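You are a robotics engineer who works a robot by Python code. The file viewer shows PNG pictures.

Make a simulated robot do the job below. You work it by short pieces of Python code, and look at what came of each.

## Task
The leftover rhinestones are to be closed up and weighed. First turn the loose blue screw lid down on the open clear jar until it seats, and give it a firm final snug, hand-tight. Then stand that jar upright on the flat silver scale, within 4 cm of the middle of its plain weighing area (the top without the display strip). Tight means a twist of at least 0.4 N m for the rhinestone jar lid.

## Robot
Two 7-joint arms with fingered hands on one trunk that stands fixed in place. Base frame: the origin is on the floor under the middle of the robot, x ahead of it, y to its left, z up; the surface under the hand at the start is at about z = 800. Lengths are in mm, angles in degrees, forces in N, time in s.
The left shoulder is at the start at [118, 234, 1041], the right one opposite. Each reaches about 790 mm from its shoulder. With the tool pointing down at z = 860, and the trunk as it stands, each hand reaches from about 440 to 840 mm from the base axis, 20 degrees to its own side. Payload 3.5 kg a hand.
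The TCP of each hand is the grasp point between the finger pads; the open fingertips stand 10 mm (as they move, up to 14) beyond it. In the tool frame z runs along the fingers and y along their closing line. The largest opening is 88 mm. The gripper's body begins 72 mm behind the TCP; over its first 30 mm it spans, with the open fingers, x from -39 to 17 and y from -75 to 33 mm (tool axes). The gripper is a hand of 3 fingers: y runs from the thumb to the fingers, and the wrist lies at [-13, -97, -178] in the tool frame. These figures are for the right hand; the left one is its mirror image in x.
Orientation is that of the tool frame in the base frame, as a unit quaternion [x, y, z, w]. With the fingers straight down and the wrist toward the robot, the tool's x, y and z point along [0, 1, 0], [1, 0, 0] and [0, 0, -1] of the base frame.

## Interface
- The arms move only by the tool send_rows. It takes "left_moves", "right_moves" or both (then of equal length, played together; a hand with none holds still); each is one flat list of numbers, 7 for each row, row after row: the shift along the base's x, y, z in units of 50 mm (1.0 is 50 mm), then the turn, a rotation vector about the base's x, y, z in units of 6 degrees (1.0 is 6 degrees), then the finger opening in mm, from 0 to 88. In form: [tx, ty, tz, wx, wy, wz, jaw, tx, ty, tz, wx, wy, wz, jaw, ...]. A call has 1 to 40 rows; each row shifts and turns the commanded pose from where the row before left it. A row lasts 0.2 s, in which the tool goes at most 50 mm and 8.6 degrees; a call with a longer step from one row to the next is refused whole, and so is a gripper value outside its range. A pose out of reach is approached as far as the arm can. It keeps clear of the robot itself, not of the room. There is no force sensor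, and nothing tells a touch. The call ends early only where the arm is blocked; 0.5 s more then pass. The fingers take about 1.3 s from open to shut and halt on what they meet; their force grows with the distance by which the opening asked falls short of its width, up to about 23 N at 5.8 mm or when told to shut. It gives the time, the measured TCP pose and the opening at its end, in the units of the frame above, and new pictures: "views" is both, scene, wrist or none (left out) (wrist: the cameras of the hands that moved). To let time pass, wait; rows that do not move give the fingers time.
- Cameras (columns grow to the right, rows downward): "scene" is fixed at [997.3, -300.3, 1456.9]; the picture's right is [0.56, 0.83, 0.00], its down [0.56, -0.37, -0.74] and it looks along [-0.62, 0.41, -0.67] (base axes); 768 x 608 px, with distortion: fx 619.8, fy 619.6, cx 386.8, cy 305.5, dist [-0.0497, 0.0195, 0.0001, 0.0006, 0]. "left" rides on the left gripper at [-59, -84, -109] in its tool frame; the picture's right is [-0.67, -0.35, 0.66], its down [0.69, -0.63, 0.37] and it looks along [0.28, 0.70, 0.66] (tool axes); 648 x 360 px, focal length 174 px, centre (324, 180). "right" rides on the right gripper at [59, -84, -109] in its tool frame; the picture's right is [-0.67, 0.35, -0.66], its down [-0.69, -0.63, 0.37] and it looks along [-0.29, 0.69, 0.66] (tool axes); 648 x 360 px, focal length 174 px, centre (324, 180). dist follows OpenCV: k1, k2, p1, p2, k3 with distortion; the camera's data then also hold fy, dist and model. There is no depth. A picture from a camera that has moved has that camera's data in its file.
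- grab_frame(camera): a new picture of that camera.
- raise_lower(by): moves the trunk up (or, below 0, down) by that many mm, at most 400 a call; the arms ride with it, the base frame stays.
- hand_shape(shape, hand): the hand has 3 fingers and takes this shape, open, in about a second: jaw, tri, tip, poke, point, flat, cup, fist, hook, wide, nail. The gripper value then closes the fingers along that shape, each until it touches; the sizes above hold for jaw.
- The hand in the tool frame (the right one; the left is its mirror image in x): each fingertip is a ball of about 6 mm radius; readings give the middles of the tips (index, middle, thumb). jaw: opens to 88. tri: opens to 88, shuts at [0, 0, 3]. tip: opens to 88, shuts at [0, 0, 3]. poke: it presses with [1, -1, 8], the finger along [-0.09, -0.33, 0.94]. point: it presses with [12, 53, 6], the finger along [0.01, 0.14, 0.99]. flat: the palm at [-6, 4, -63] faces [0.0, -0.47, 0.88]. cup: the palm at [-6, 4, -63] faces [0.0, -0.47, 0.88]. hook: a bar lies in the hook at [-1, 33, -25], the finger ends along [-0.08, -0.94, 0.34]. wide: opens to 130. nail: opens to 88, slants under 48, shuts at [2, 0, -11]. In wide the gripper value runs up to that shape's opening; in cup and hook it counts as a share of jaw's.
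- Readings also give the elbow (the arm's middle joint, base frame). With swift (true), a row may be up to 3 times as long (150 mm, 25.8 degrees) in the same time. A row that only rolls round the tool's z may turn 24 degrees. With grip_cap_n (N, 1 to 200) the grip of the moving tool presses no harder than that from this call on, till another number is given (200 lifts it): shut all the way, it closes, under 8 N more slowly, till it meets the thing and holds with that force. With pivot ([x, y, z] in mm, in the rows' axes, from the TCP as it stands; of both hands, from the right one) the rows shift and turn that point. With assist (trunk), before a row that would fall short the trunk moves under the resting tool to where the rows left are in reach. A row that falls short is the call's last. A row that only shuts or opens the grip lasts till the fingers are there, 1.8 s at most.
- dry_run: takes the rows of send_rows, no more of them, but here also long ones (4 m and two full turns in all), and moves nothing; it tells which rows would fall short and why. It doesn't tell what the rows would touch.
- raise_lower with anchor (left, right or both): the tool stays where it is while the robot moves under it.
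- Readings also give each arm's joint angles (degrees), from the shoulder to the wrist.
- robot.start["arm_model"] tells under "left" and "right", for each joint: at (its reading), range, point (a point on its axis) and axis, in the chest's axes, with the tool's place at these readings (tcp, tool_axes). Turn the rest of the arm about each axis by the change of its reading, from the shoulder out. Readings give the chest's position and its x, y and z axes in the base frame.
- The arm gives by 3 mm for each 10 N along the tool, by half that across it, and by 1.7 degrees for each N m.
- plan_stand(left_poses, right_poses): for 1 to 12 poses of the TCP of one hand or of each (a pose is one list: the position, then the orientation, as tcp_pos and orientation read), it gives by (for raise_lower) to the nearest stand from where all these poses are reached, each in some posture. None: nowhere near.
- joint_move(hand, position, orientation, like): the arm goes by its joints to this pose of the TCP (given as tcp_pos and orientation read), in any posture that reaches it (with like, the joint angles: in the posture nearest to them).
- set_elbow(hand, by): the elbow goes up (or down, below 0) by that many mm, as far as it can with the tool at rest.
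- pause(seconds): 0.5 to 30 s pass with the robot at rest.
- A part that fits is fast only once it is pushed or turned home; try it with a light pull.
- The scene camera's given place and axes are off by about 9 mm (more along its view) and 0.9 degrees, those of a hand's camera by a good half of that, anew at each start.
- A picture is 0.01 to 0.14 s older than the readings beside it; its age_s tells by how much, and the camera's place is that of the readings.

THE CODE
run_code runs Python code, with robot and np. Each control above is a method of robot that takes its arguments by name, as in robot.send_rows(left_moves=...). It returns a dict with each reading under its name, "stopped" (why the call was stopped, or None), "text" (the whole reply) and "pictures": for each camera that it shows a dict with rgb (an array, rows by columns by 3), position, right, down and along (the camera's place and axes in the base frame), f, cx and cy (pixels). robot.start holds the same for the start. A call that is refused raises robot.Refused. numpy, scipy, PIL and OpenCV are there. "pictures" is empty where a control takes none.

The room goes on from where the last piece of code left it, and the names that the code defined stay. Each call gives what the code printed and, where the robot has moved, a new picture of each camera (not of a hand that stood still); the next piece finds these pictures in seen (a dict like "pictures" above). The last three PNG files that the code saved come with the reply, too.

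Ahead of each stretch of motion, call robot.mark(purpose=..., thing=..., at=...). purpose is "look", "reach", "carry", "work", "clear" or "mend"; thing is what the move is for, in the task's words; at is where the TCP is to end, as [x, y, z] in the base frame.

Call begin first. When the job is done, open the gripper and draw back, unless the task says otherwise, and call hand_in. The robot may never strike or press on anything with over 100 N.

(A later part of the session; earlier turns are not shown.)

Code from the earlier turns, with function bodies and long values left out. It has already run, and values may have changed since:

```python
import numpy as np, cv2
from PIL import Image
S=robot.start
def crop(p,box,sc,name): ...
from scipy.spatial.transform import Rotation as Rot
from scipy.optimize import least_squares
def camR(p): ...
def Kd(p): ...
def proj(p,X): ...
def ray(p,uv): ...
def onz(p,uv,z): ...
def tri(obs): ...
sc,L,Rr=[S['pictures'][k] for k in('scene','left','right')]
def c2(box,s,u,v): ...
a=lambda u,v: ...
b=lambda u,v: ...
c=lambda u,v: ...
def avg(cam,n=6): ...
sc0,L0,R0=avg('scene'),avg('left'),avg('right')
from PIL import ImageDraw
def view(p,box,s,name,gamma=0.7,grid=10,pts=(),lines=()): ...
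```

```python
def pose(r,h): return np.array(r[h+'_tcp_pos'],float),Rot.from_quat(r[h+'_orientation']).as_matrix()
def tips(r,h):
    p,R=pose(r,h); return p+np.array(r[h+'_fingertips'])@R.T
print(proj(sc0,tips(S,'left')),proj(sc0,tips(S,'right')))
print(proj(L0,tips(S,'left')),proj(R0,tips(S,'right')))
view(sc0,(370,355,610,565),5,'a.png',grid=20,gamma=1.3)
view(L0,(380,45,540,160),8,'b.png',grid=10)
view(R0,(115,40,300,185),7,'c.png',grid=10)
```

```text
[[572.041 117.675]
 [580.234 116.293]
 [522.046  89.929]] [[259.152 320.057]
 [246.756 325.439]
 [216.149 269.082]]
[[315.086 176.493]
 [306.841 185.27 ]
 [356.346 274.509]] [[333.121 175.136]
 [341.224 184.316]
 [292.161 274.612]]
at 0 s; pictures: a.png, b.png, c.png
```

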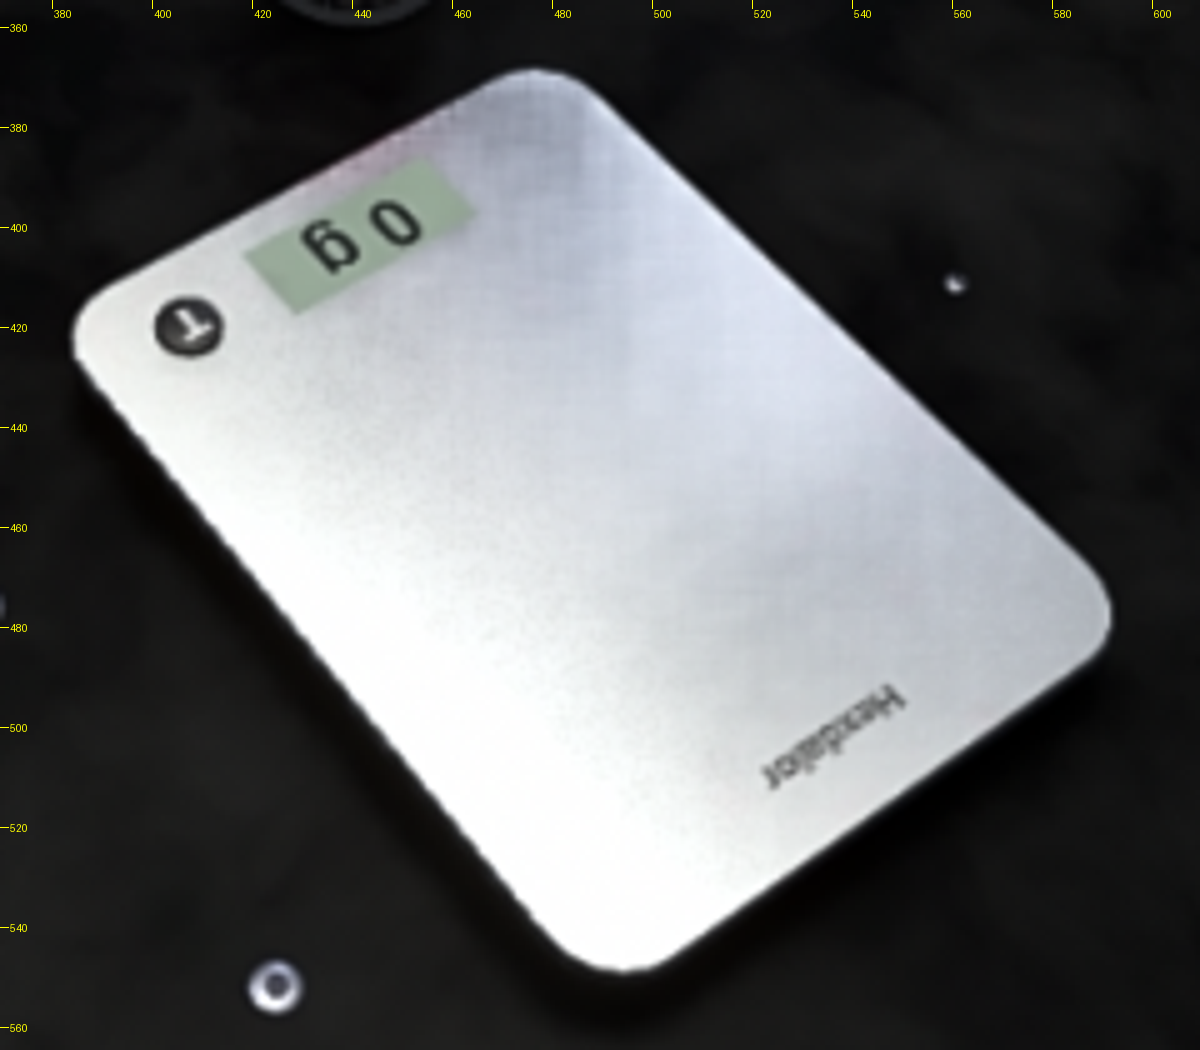

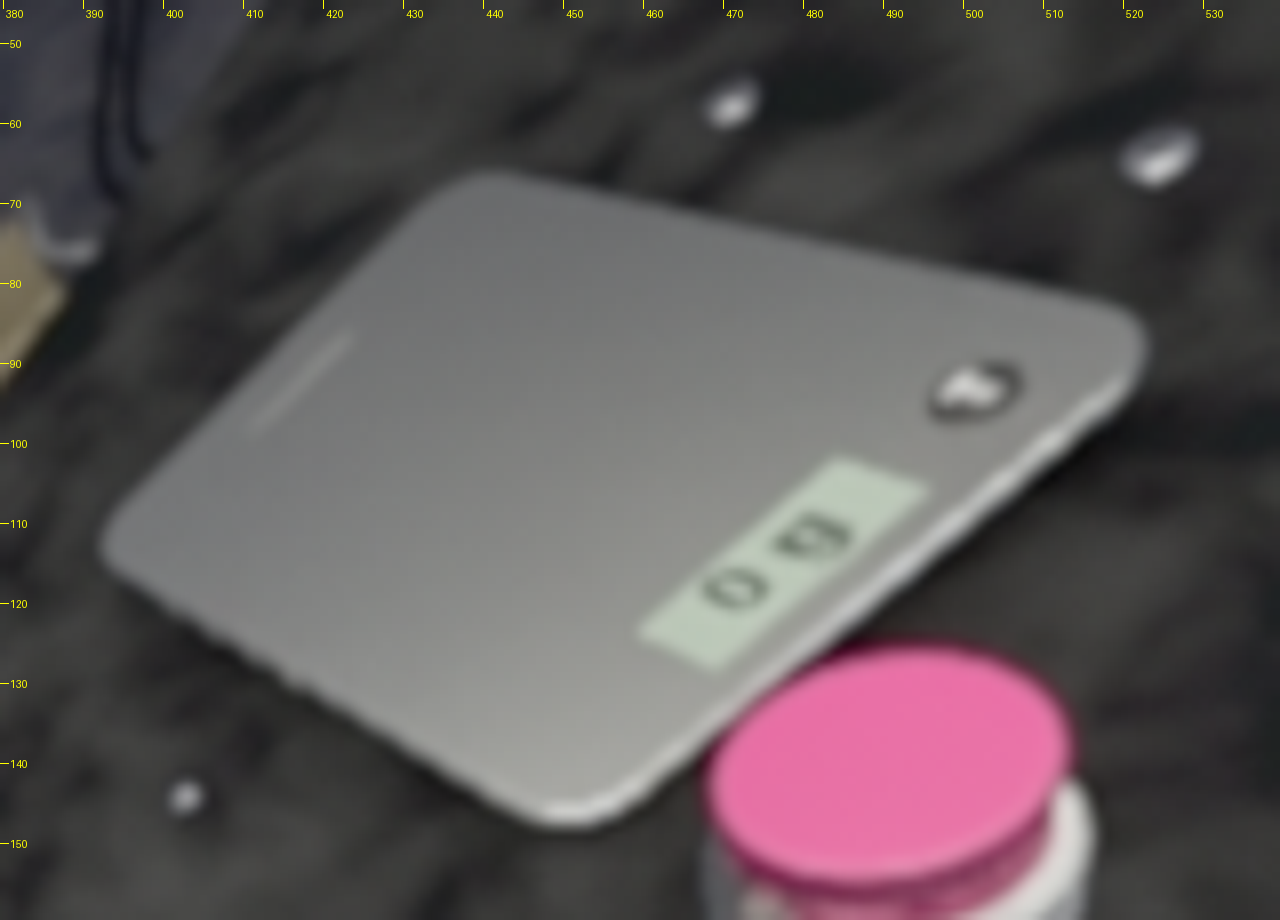

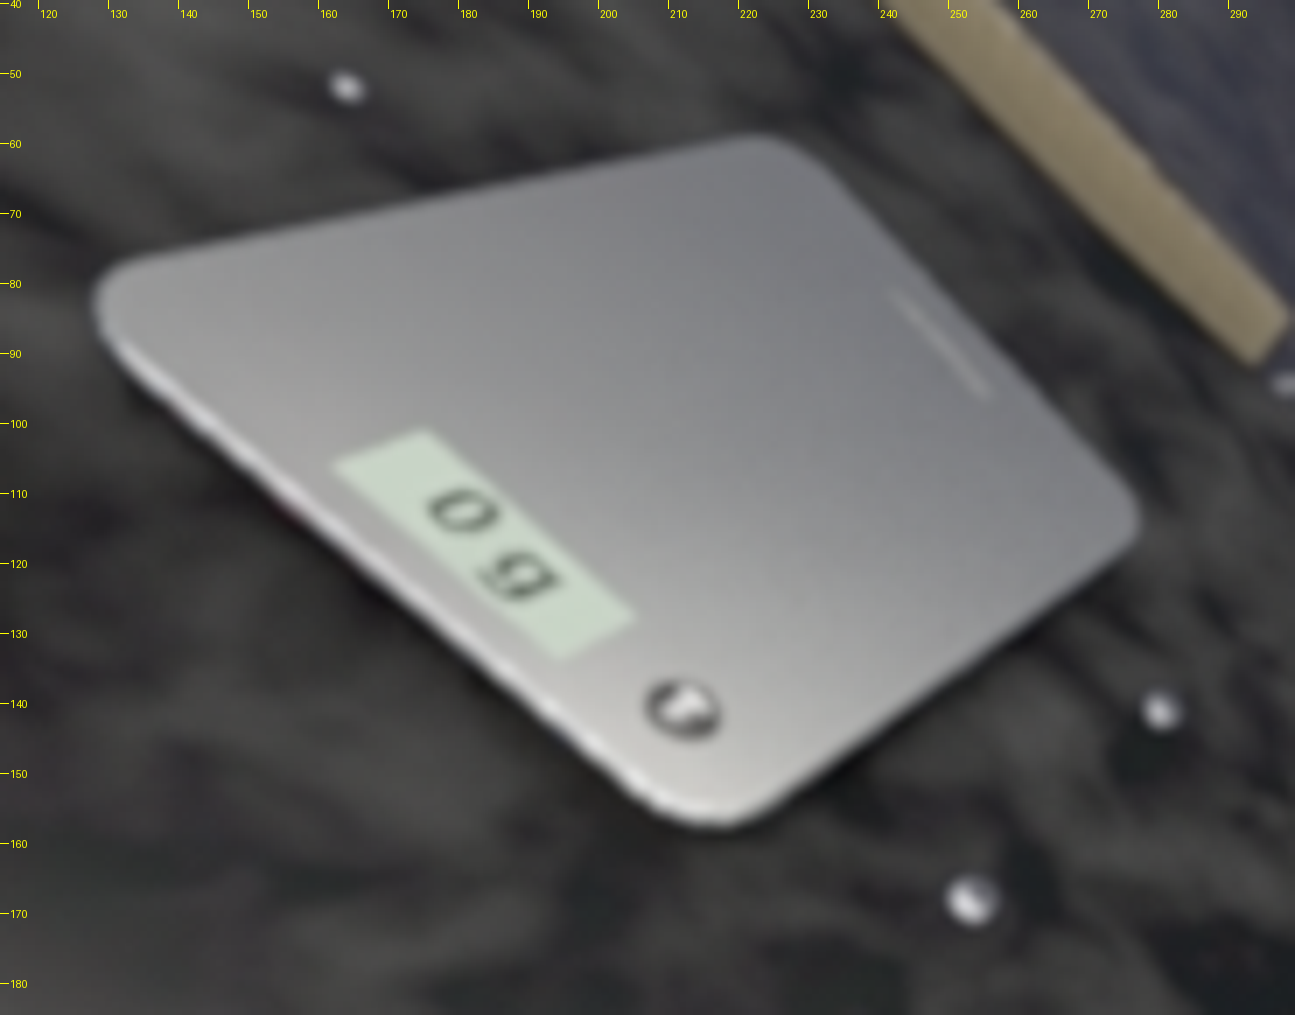

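```python
from scipy.ndimage import map_coordinates, gaussian_filter
def corr(p,d):
    # d: rotvec (deg, camera axes), shift (mm, camera axes)
    q=dict(p); R=camR(p); R2=Rot.from_rotvec(np.radians(d[:3])).as_matrix().T@R
    q['right'],q['down'],q['along']=R2; q['position']=p['position']+R.T@d[3:6]; return q
def circ(C,r,n=72,a0=0,a1=360,N=(0,0,1)):
    t=np.radians(np.linspace(a0,a1,n)); N=np.array(N,float);N/=np.linalg.norm(N)
    e1=np.array([1,0,0.])-N*N[0]; e1/=np.linalg.norm(e1); e2=np.cross(N,e1)
    return np.array(C)+r*(np.outer(np.cos(t),e1)+np.outer(np.sin(t),e2))
def edges(p,C,r,ch,w=3,n=48,a0=0,a1=360,sign=-1,minG=6,N=(0,0,1)):
    im=gaussian_filter(np.asarray(p['rgb'],float)@np.array(ch,float),0.5)
    P=proj(p,circ(C,r,n,a0,a1,N)); Pa=proj(p,circ(C,r,n,a0+1,a1+1,N)); c0=proj(p,C)[0]; out=[]
    for u,ua in zip(P,Pa):
        t=ua-u; nn=np.array([t[1],-t[0]]); nn/=np.linalg.norm(nn)
        if nn@(u-c0)<0: nn=-nn
        s=np.arange(-w,w+.01,.1); q=u+np.outer(s,nn)
        if q.min()<1 or q[:,0].max()>im.shape[1]-2 or q[:,1].max()>im.shape[0]-2: continue
        v=map_coordinates(im,[q[:,1],q[:,0]],order=3,prefilter=False); g=sign*np.gradient(v,s); i=g.argmax()
        if g[i]>minG and 0<i<len(s)-1: out.append(q[i])
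    return np.array(out)
def rays(p,uv):
    K,d=Kd(p); n=cv2.undistortPoints(np.array(uv,float).reshape(-1,1,2),K,d).reshape(-1,2)
    return np.c_[n,np.ones(len(n))]@camR(p)
def circres(p,E,C,r):
    # approx. pixel distance of edge points to a level circle
    v=rays(p,E); X=p['position']+v*((C[2]-p['position'][2])/v[:,2])[:,None]
    d=X[:,:2]-C[:2]; ang=np.arctan2(d[:,1],d[:,0]); e=np.c_[np.cos(ang),np.sin(ang),0*ang]; t=np.c_[-np.sin(ang),np.cos(ang),0*ang]
    P=proj(p,C+r*e); T=proj(p,C+r*e+t*.1)-P; T/=np.linalg.norm(T,axis=1)[:,None]
    return (E-P)[:,0]*T[:,1]-(E-P)[:,1]*T[:,0]
def fitc(p,C,r,ch,it=3,**k):
    C=np.array(C,float)
    for i in range(it):
        E=edges(p,C,r,ch,**k)
        f=least_squares(lambda x:circres(p,E,np.array([x[0],x[1],C[2]]),x[2]),[C[0],C[1],r],loss='soft_l1',f_scale=.3)
        C[:2]=f.x[:2]; r=f.x[2]; k['w']=2
    print(C,round(r,2),len(E),'rms',np.sqrt(np.mean(f.fun**2)).round(2)); return E
BL=(0,0,1);PK=(1,0,0);BR=(-1,0,1)
E={}
E['lid']=[('scene',sc0,fitc(sc0,(411,20,816),24,BL)),('right',R0,fitc(R0,(411,20,816),24,BL,w=5)),('left',L0,fitc(L0,onz(L0,(636,154),816),24,BL,w=6))]
E['pink']=[('scene',sc0,fitc(sc0,(512,121,901),24,PK)),('right',R0,fitc(R0,(512,121,901),24,PK,w=7)),('left',L0,fitc(L0,(512,121,901),24,PK))]
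E['rim']=[('scene',sc0,fitc(sc0,(434,150,885),23,BL,w=2)),('left',L0,fitc(L0,onz(L0,(528.7,191),885),23,BR,w=2))]
view(sc0,(320,245,480,370),7,'a.png',pts=np.vstack([E[k][0][2] for k in E]))
view(L0,(455,115,648,230),7,'b.png',pts=np.vstack([E[k][-1][2] for k in E]))
view(R0,(0,0,150,260),4,'c.png',pts=np.vstack([E[k][1][2] for k in ('lid','pink')]))
```

```text
[410.658  19.34  816.   ] 24.71 48 rms 0.07
[411.835  19.927 816.   ] 24.53 38 rms 0.12
[415.247  25.548 816.   ] 24.45 28 rms 0.08
[511.028 120.897 901.   ] 24.58 48 rms 0.11
[511.892 122.031 901.   ] 25.06 35 rms 0.2
[513.647 122.705 901.   ] 24.24 48 rms 0.27
[432.672 149.664 885.   ] 25.22 47 rms 0.27
[436.501 152.79  885.   ] 24.48 48 rms 0.38
at 0 s; pictures: a.png, b.png, c.png
```

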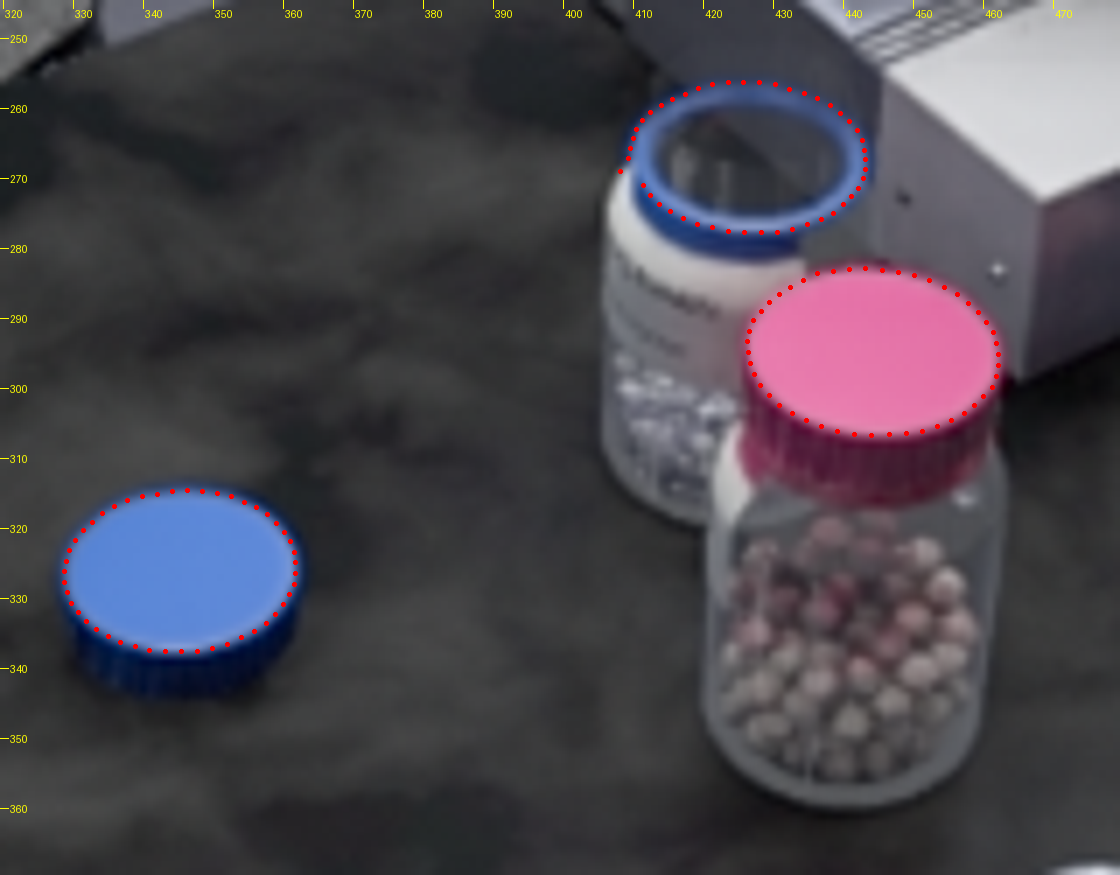

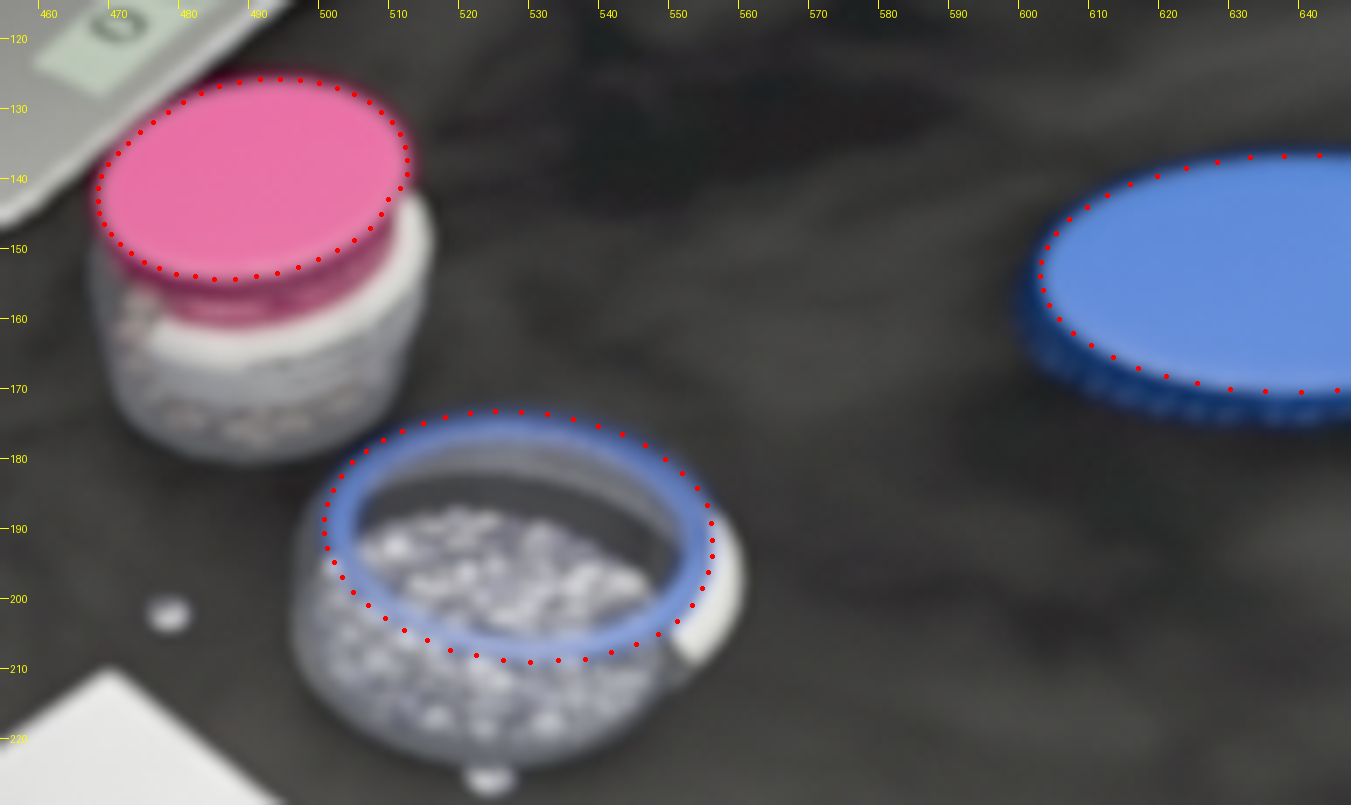

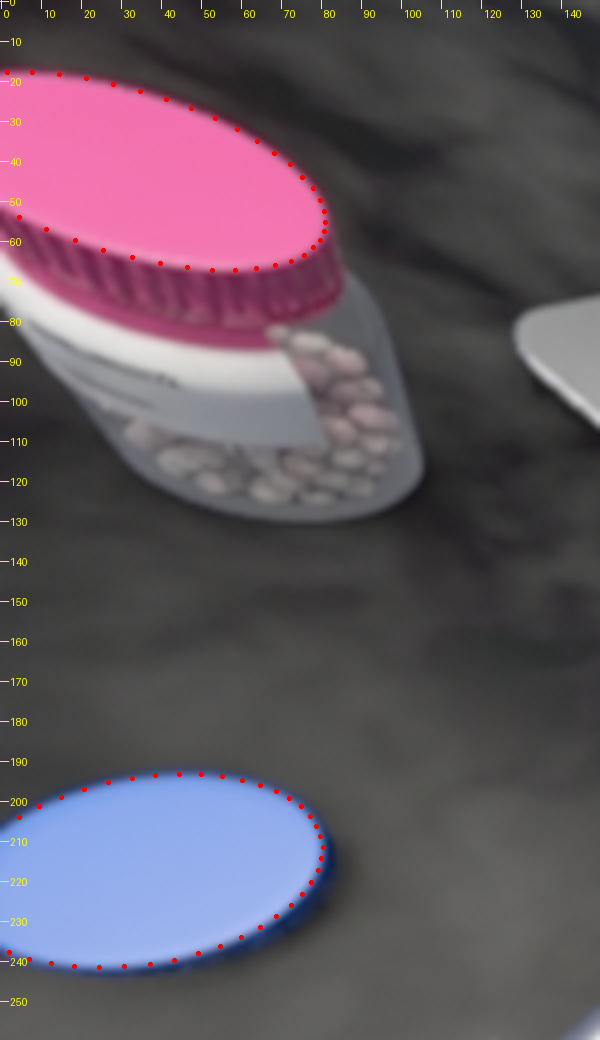

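```python
sA=lambda u,v:c2((370,355),5,u,v); lA=lambda u,v:c2((380,45),8,u,v); rA=lambda u,v:c2((115,40),7,u,v)
sB=lambda u,v:c2((390,50),4,u,v); lB=lambda u,v:c2((370,170),5,u,v); sC=lambda u,v:c2((130,150),5,u,v); r3=lambda u,v:c2((0,0),3,u,v)
PT={
'T':[('scene',sc0,sA(189,326)),('left',L0,lA(975,392)),('right',R0,rA(682,709))],
'd1':[('scene',sc0,sA(242,255)),('left',L0,lA(932,489)),('right',R0,rA(559,663))],
'd2':[('scene',sc0,sA(297,316)),('left',L0,lA(838,454)),('right',R0,rA(639,618))],
'd3':[('scene',sc0,sA(479,212)),('left',L0,lA(634,634)),('right',R0,rA(425,427))],
'd4':[('scene',sc0,sA(423,154)),('left',L0,lA(716,672)),('right',R0,rA(328,465))],
's1':[('scene',sc0,np.array([365,476.3])),('left',L0,lA(1160,156)),('right',R0,rA(973,899))],
's2':[('scene',sc0,sA(275,987)),('left',L0,lA(733,102)),('right',R0,rA(1162,710))],
's3':[('scene',sc0,sA(956,283)),('left',L0,lA(185,797)),('right',R0,rA(347,87))],
'b1':[('scene',sc0,sB(315,893)),('left',L0,lB(503,201))],
'b2':[('scene',sc0,sB(583,772)),('left',L0,lB(162,439))],
'c1':[('scene',sc0,sC(768,936)),('right',R0,r3(460,767))],
'c2':[('scene',sc0,sC(838,1023)),('right',R0,r3(371,782))],
}
KN=[('scene',sc0,tips(S,'left')[0],sB(737,266),1.5),('scene',sc0,tips(S,'left')[2],sB(531,153),1.5),('scene',sc0,tips(S,'right')[0],sC(644,848),1.5),('scene',sc0,tips(S,'right')[1],sC(577,882),1.5),('scene',sc0,tips(S,'right')[2],sC(427,593),1.5)]
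C0={'lid':[411,20,816,24.6],'pink':[512,121,901,24.6],'rim':[434,151,885,24.6]}
names=['scene','left','right']; D={n:np.zeros(6) for n in names}; SIG={'scene':[.55]*3+[5,5,9],'left':[.32]*3+[3,3,4],'right':[.32]*3+[3,3,4]}
LEV=[['T','d1','d2','d3','d4'],['s1','s2','s3'],['b1','b2']]
def BA(verbose=True):
    global XP,XC,D
    pk=list(PT); ck=list(E)
    x0=np.r_[np.concatenate([D[n] for n in names]),np.concatenate([tri([(p,u) for _,p,u in PT[k]])[0] for k in pk]),np.concatenate([C0[k] for k in ck])]
    def un(x): return {n:x[6*i:6*i+6] for i,n in enumerate(names)},{k:x[18+3*i:21+3*i] for i,k in enumerate(pk)},{k:x[18+3*len(pk)+4*i:22+3*len(pk)+4*i] for i,k in enumerate(ck)}
    def f(x,pr=False):
        d,P,C=un(x); r=[d[n]/SIG[n] for n in names]; cache={}
        def cp(n,p):
            if id(p) not in cache: cache[id(p)]=corr(p,d[n])
            return cache[id(p)]
        for k in pk:
            e=[proj(cp(n,p),P[k])[0]-u for n,p,u in PT[k]]; r+= [q/.4 for q in e]
            if pr: print(k,P[k].round(1),np.round(e,1).tolist())
        for k in ck:
            e=[circres(cp(n,p),Ed,C[k][:3],C[k][3]) for n,p,Ed in E[k]]; r+=[q/(.35*np.sqrt(len(q)/6)) for q in e]
            if pr: print(k,C[k].round(1),[np.sqrt(np.mean(q**2)).round(2) for q in e])
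        for n,p,X,u,s in KN:
            e=proj(cp(n,p),X)[0]-u; r.append(e/s)
            if pr: print('known',e.round(1),end=' ')
        for g in LEV:
            z=np.array([P[k][2] for k in g]); r.append((z-z.mean())/.7)
        return np.concatenate(r)
    s=least_squares(f,x0,loss='soft_l1'); D,XP,XC=un(s.x); f(s.x,verbose); print(); print(D)
    cov=np.linalg.inv(s.jac.T@s.jac); print('sd',un(np.sqrt(np.diag(cov)))[2])
BA()
sc1,L1,R1=corr(sc0,D['scene']),corr(L0,D['left']),corr(R0,D['right'])
```

```text
T [605.5  -5.1 819. ] [[0.1, 0.0], [-0.0, 0.1], [0.1, 0.3]]
d1 [593.7  19.5 818.3] [[-0.3, -0.0], [-0.1, -0.1], [-0.0, -0.3]]
d2 [618.   19.4 818.8] [[-0.1, 0.0], [-0.1, 0.2], [0.1, -0.0]]
d3 [617.6  80.  818.8] [[0.3, -0.0], [0.1, -0.2], [-0.1, 0.3]]
d4 [593.4  79.9 818.5] [[-0.1, 0.1], [-0.0, -0.3], [-0.1, -0.2]]
s1 [634.2 -87.5 799. ] [[0.2, 0.0], [0.1, -0.1], [-0.0, 0.2]]
s2 [751.1 -84.5 798.7] [[0.1, -0.1], [0.0, -0.1], [0.2, -0.0]]
s3 [695.8 181.2 799.2] [[-0.1, 0.1], [-0.2, 0.2], [0.0, 0.1]]
b1 [457.9 211.  861.4] [[-0.0, 0.1], [-0.0, 0.1]]
b2 [457.6 351.4 861.1] [[0.2, -0.1], [0.2, -0.1]]
c1 [427.2 -84.4 863.7] [[0.2, -0.0], [0.1, 0.1]]
c2 [412.8 -62.5 804. ] [[-0.1, 0.0], [-0.1, -0.1]]
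lid [411.7  19.8 815.4  24.6] [np.float64(0.08), np.float64(0.14), np.float64(0.18)]
pink [512.  119.3 901.6  24.6] [np.float64(0.24), np.float64(0.18), np.float64(0.3)]
rim [433.3 149.3 884.   25. ] [np.float64(0.28), np.float64(0.37)]
known [-0.2 -0.1] known [0.9 0.1] known [-0.4  0.4] known [ 0.5 -1. ] known [-0.4 -0.2] 
{'scene': array([-0.106,  0.131, -0.1  , -1.666, -0.755,  6.269]), 'left': array([-0.175,  0.201, -0.182, -3.348, -0.222, -7.247]), 'right': array([-0.49 ,  0.021,  0.038, -0.587, -0.864,  0.742])}
sd {'lid': array([2.169, 1.415, 2.451, 0.173]), 'pink': array([1.794, 1.561, 1.981, 0.171]), 'rim': array([2.003, 1.678, 2.106, 0.199])}
at 0 s; pictures: none, as the robot has not moved
```

```python
print('plinth rear',onz(sc1,sB(80,699),861))
print('table edge',onz(sc1,(335,251),799),onz(sc1,(405,227),799),onz(sc1,sB(440,552),799))
print('model base ring',onz(sc1,sB(328,722),870))
print('model elbow',tri([(sc1,sB(262,250)),(L1,lB(1100,770))]))
print('model elbow2',tri([(sc1,sB(372,262)),(L1,lB(470,500))]))
print('model top',tri([(sc1,sB(452,80)),(L1,lB(170,920))]))
print('box rear corner', onz(sc1,(224,276),875))
cs=[onz(sc1,sA(*u),818.7) for u in [(52,318),(545,45),(1140,625),(610,1000)]]
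print(np.array(cs),np.mean(cs,0))
J=XC['rim'][:2]
ln=[proj(sc1,circ([*J,z],r)) for z,r in[(800,28),(830,29),(860,29),(872,25),(884,24.5)]]
ln+=[proj(sc1,circ([*XC['lid'][:2],z],25.5)) for z in (799,)]
ln+=[proj(sc1,circ([*XC['pink'][:2],z],r)) for z,r in [(800,28),(860,29),(885,25.5)]]
view(sc1,(320,245,480,370),8,'a.png',lines=ln)
ln=[proj(L1,circ([*J,z],r)) for z,r in[(800,28),(860,29)]]
view(L1,(480,160,580,240),10,'b.png',lines=ln)
view(sc1,(395,245,465,325),14,'c.png',gamma=.6)
```

```text
plinth rear [303.809 211.852 861.   ]
table edge [225.516 110.034 799.   ] [233.899 253.383 799.   ] [226.724 490.166 799.   ]
model base ring [383.276 278.538 870.   ]
model elbow (array([ 349.649,  246.533, 1069.168]), [array([-3. , -0.9]), array([-17.1,  -5.4])])
model elbow2 (array([ 386.195,  269.866, 1071.566]), [array([-1.1,  0. ]), array([-3.1, -0.6])])
model top (array([ 369.169,  312.951, 1120.886]), [array([-2. ,  0.6]), array([-6.5, -2.1])])
box rear corner [ 275.968 -104.094  875.   ]
[[583.788 -32.546 818.7  ]
 [581.397 132.693 818.7  ]
 [801.25  129.61  818.7  ]
 [800.756 -33.801 818.7  ]] [691.798  48.989 818.7  ]
at 0 s; pictures: a.png, b.png, c.png
```

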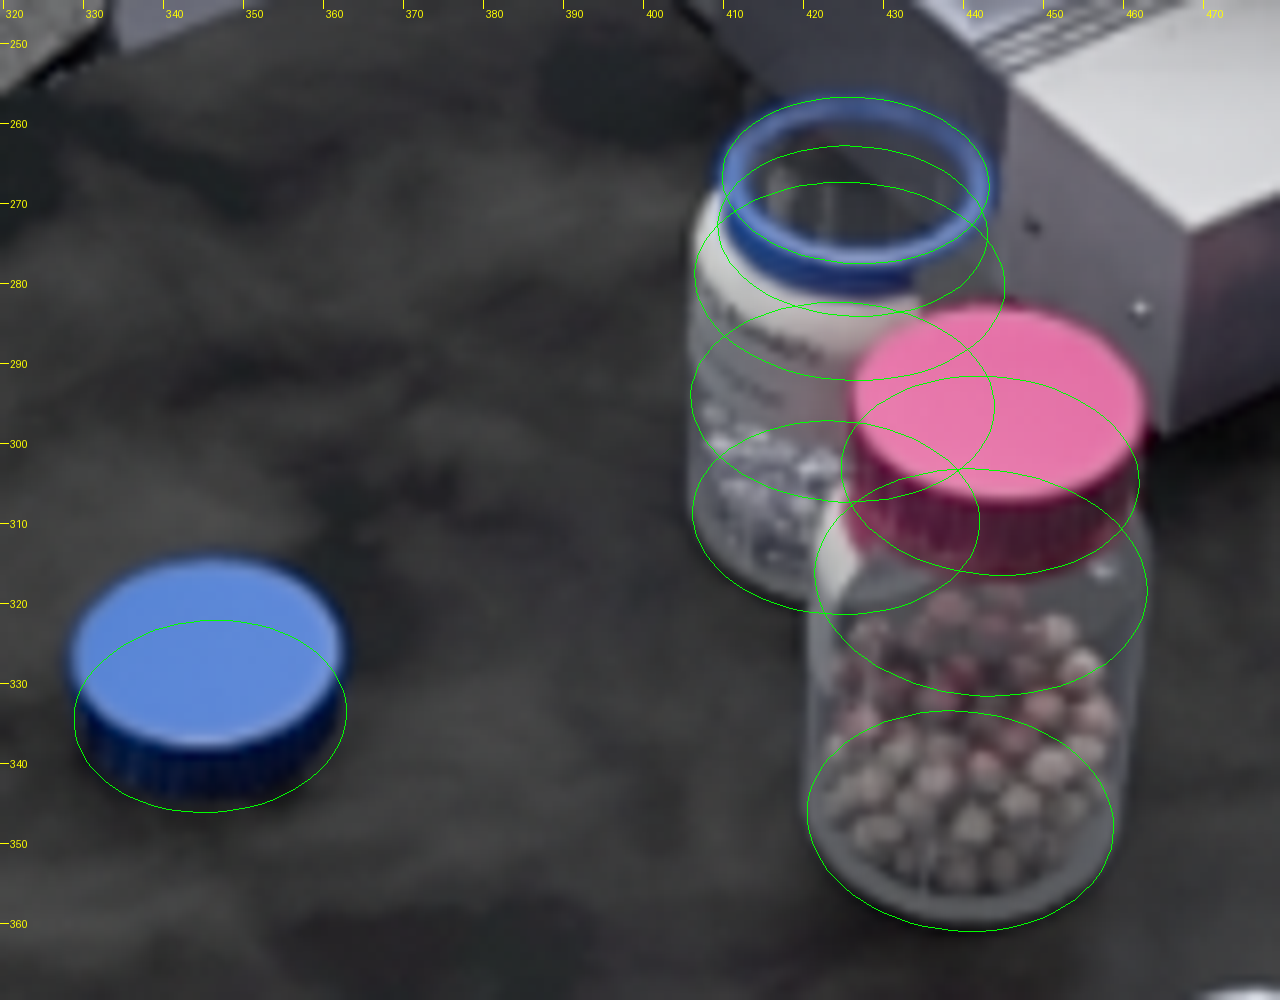

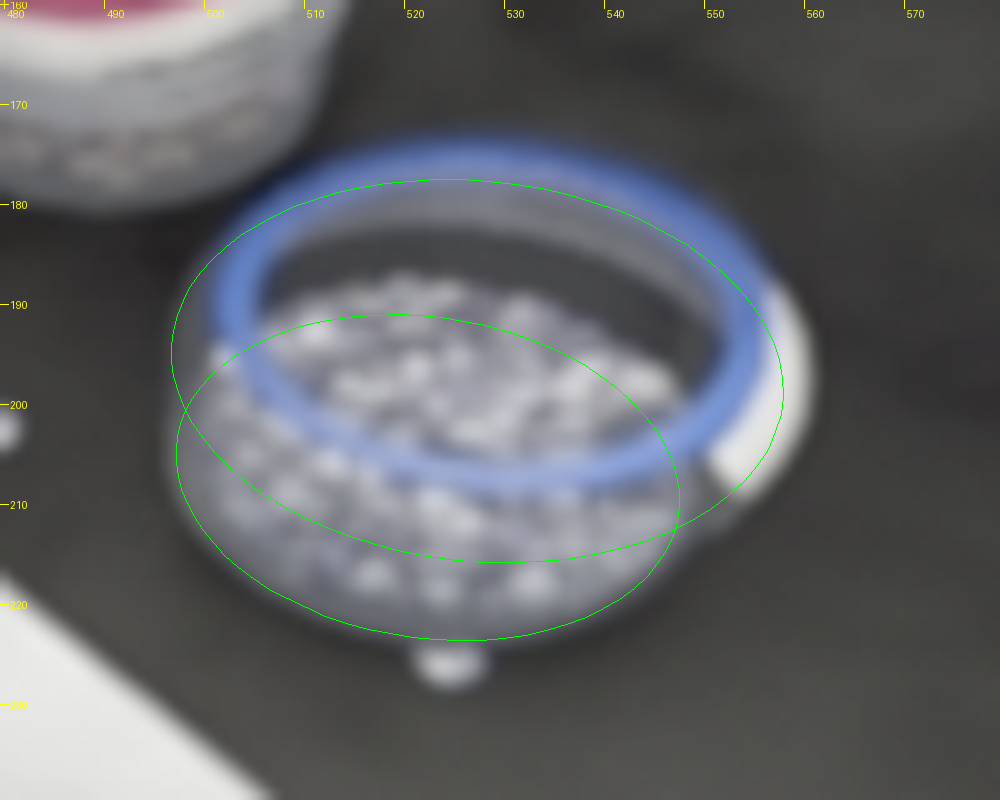

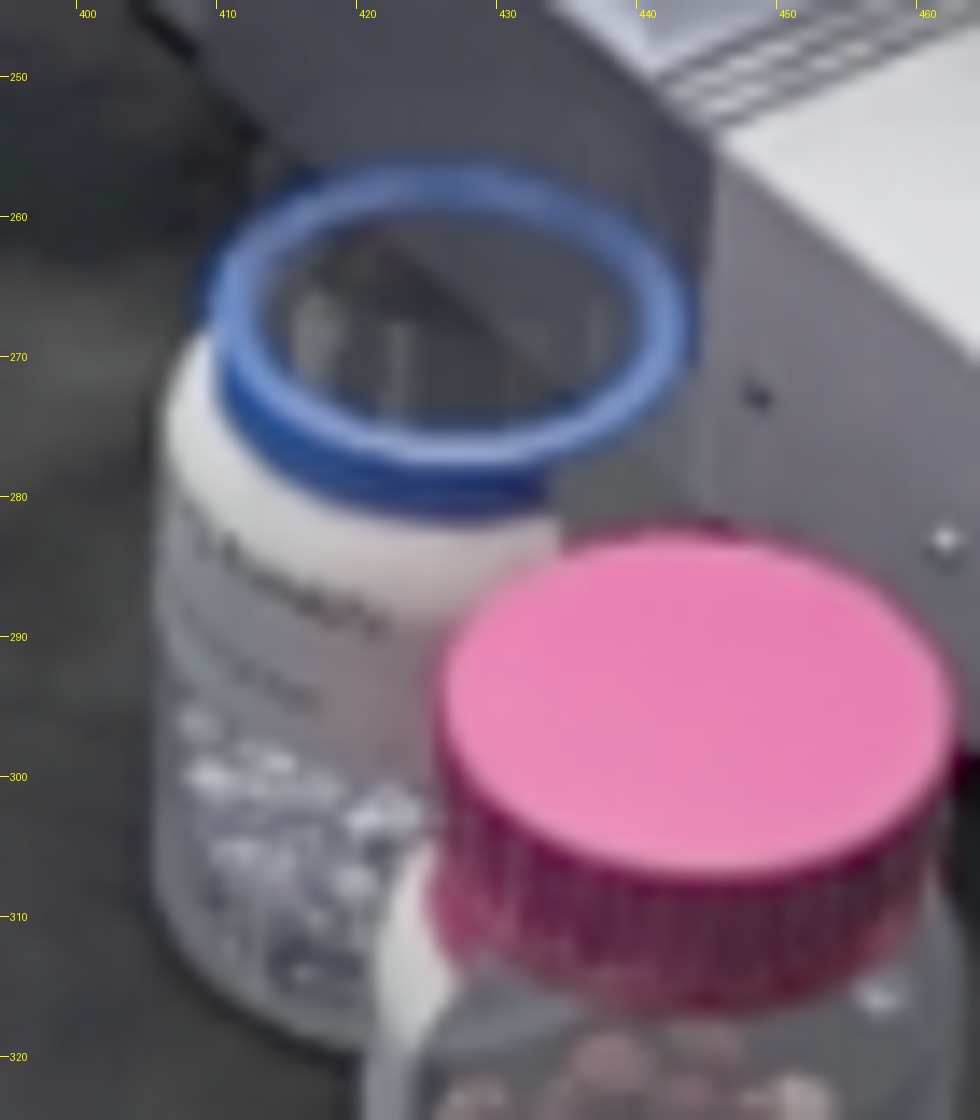

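```python
AM=S['arm_model']
def chest(r): return np.array(r['chest position'],float),np.array(r['chest axes'],float).T
def rod(a,t):
    K=np.array([[0,-a[2],a[1]],[a[2],0,-a[0]],[-a[1],a[0],0]]); return np.eye(3)+np.sin(t)*K+(1-np.cos(t))*K@K
AX={h:np.array(AM[h]['axis'])/np.linalg.norm(AM[h]['axis'],axis=1)[:,None] for h in AM}; PP={h:np.array(AM[h]['point']) for h in AM}
def fk(h,q,ch):
    m=AM[h]; R=np.eye(3); t=np.zeros(3); pts=[];axs=[]
    for i in range(7):
        p=PP[h][i]; pts.append(R@p+t); axs.append(R@AX[h][i]); Ri=rod(AX[h][i],np.radians(q[i]-m['at'][i]))
        t=t+R@(p-Ri@p); R=R@Ri
    c,C=ch
    return c+C@(R@np.array(m['tcp'])+t),C@R@np.array(m['tool_axes']).T,c+np.array(pts)@C.T,np.array(axs)@C.T
for h in AM:
    o=fk(h,AM[h]['at'],chest(S)); print(h,o[0],o[1],o[2],sep='\n')
def Rg(psi,phi=0):
    # fingers' closing line (tool y) at yaw psi, rolled by phi about it
    R0_=np.array([[0,1,0],[1,0,0],[0,0,-1.]])
    return Rot.from_euler('z',psi,degrees=True).as_matrix()@Rot.from_euler('x',phi,degrees=True).as_matrix()@R0_
def row(p0,R0_,p1,R1_,g):
    return list((np.array(p1)-p0)/50)+list(np.degrees(Rot.from_matrix(R1_@R0_.T).as_rotvec())/6)+[g]
p,R=pose(S,'right')
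o=robot.dry_run(right_moves=row(p,R,[412,20,900],Rg(90),70)+row([412,20,900],Rg(90),[412,20,808],Rg(90),70)); print(o)
print(robot.plan_stand(right_poses=[[412,20,808,*Rot.from_matrix(Rg(90)).as_quat()],[710,49,915,*Rot.from_matrix(Rg(30)).as_quat()]]))
```

```text
left
[ 458.155  316.421 1114.032]
[[-0.001  1.     0.003]
 [ 1.     0.001 -0.   ]
 [-0.     0.003 -1.   ]]
[[  93.353  172.393 1029.261]
 [ 117.803  233.799 1041.991]
 [ 137.078  319.31  1063.967]
 [ 201.49   509.444 1134.543]
 [ 261.972  465.674 1194.825]
 [ 360.715  329.021 1291.556]
 [ 394.01   329.095 1247.751]]
right
[ 491.567 -158.926 1030.16 ]
[[ 0.     1.     0.003]
 [ 1.    -0.    -0.   ]
 [-0.     0.003 -1.   ]]
[[  93.296 -173.707 1029.243]
 [ 117.026 -231.495 1054.348]
 [ 163.389 -299.477 1091.715]
 [ 291.729 -439.232 1187.994]
 [ 340.642 -358.425 1204.394]
 [ 394.223 -171.526 1207.669]
 [ 427.422 -171.551 1163.892]]
{'stopped': None, 'text': 'every row is in reach\nright fingertips at the last pose, as now bent (base frame): [[406.0, 69.0, 807.0], [420.0, 70.0, 806.0], [411.0, -30.0, 808.0]]', 'every row is in reach': '', 'right fingertips at the last pose, as now bent (base frame)': [[406.0, 69.0, 807.0], [420.0, 70.0, 806.0], [411.0, -30.0, 808.0]], 'pictures': {}}
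{'stopped': None, 'text': 'by: -100.0', 'by': -100.0, 'pictures': {}}
at 0 s; pictures: scene
```

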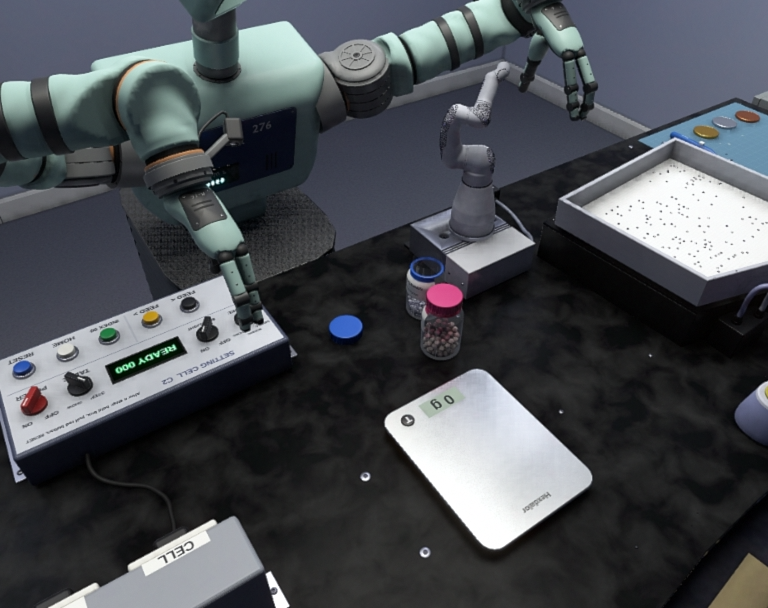

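```python
import time
WT={'right':np.array([-13,-97,-178.]),'left':np.array([13,-97,-178.])}
def q_for_wrist(W,d):
    d=np.array(d,float); d/=np.linalg.norm(d)
    R=Rot.align_vectors([d,[0,1,0]],[[0,.602,.799],[1,0,0]],weights=[100,1])[0].as_matrix()
    return [*(np.array(W)-R@WT['right']),*Rot.from_matrix(R).as_quat()]
t=time.time()
for x in (-150,50,250,400,500):
    out=[]
    for z in range(1300,2000,50):
        W=np.array([x,-330,z]); 
        o=robot.plan_stand(right_poses=[[float(v) for v in q_for_wrist(W,W-[50,-234,1250])]])
        out.append((z,o.get('by')))
        if time.time()-t>100: break
    print(x,out,round(time.time()-t))
```

```text
-150 [(1300, 0.0), (1350, 0.0), (1400, 0.0), (1450, 100.0), (1500, 100.0), (1550, 100.0), (1600, 200.0), (1650, 200.0), (1700, 200.0), (1750, 300.0), (1800, 300.0), (1850, 300.0), (1900, 300.0), (1950, None)] 2
50 [(1300, 0.0), (1350, 0.0), (1400, 0.0), (1450, 0.0), (1500, 0.0), (1550, 100.0), (1600, 100.0), (1650, 200.0), (1700, 200.0), (1750, 300.0), (1800, 300.0), (1850, 300.0), (1900, 300.0), (1950, None)] 4
250 [(1300, 0.0), (1350, 0.0), (1400, 0.0), (1450, 0.0), (1500, 0.0), (1550, 100.0), (1600, 100.0), (1650, 200.0), (1700, 300.0), (1750, 300.0), (1800, 300.0), (1850, 300.0), (1900, None), (1950, None)] 5
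400 [(1300, 0.0), (1350, 0.0), (1400, 0.0), (1450, 100.0), (1500, 100.0), (1550, 200.0), (1600, 300.0), (1650, 300.0), (1700, 300.0), (1750, 300.0), (1800, None), (1850, None), (1900, None), (1950, None)] 7
500 [(1300, 0.0), (1350, 100.0), (1400, 200.0), (1450, 300.0), (1500, 300.0), (1550, 300.0), (1600, 300.0), (1650, 300.0), (1700, None), (1750, None), (1800, None), (1850, None), (1900, None), (1950, None)] 9
at 0 s; pictures: scene
```

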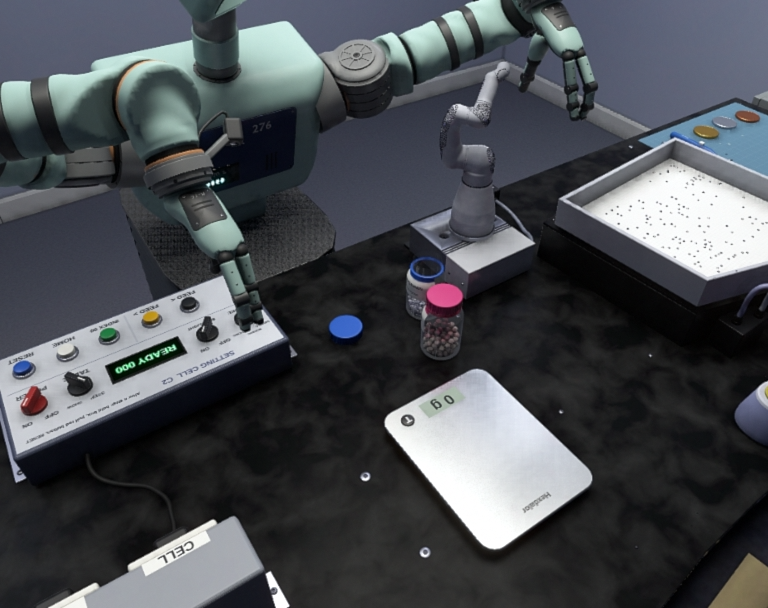

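```python
def by_for(W,c):
    o=robot.plan_stand(right_poses=[[float(v) for v in q_for_wrist(W,W-c)]]); return o.get('by')
for lev in (0,100,200):
    c=np.array([80,-234,1050+lev]); P=[]
    for ang in (55,70,90,110,130):
        d=np.array([np.cos(np.radians(ang)),0,np.sin(np.radians(ang))]); lo,hi=380,700
        for i in range(7):
            m=(lo+hi)/2; b_=by_for(c+d*m,c)
            if b_ is not None and b_<=lev: lo=m
            else: hi=m
        P.append(c+d*lo)
    P=np.array(P); f=least_squares(lambda x:np.hypot(P[:,0]-x[0],P[:,2]-x[1])-x[2],[80,1050+lev,550])
    print(lev,P[:,[0,2]].round().tolist(),f.x,f.fun)
```

```text
0 [[365.0, 1458.0], [248.0, 1510.0], [80.0, 1528.0], [-79.0, 1487.0], [-198.0, 1381.0]] [ 122.304 1109.515  422.506] [ 1.977 -2.453 -2.386  5.281 -2.419]
100 [[360.0, 1549.0], [248.0, 1613.0], [80.0, 1648.0], [-90.0, 1617.0], [-235.0, 1525.0]] [  75.552 1190.747  456.925] [ 0.546 -0.834 -0.151  0.868 -0.43 ]
200 [[352.0, 1639.0], [247.0, 1708.0], [80.0, 1752.0], [-96.0, 1734.0], [-256.0, 1650.0]] [  41.607 1276.555  477.636] [-0.08   0.181 -0.145  0.042  0.002]
at 0 s; pictures: scene
```

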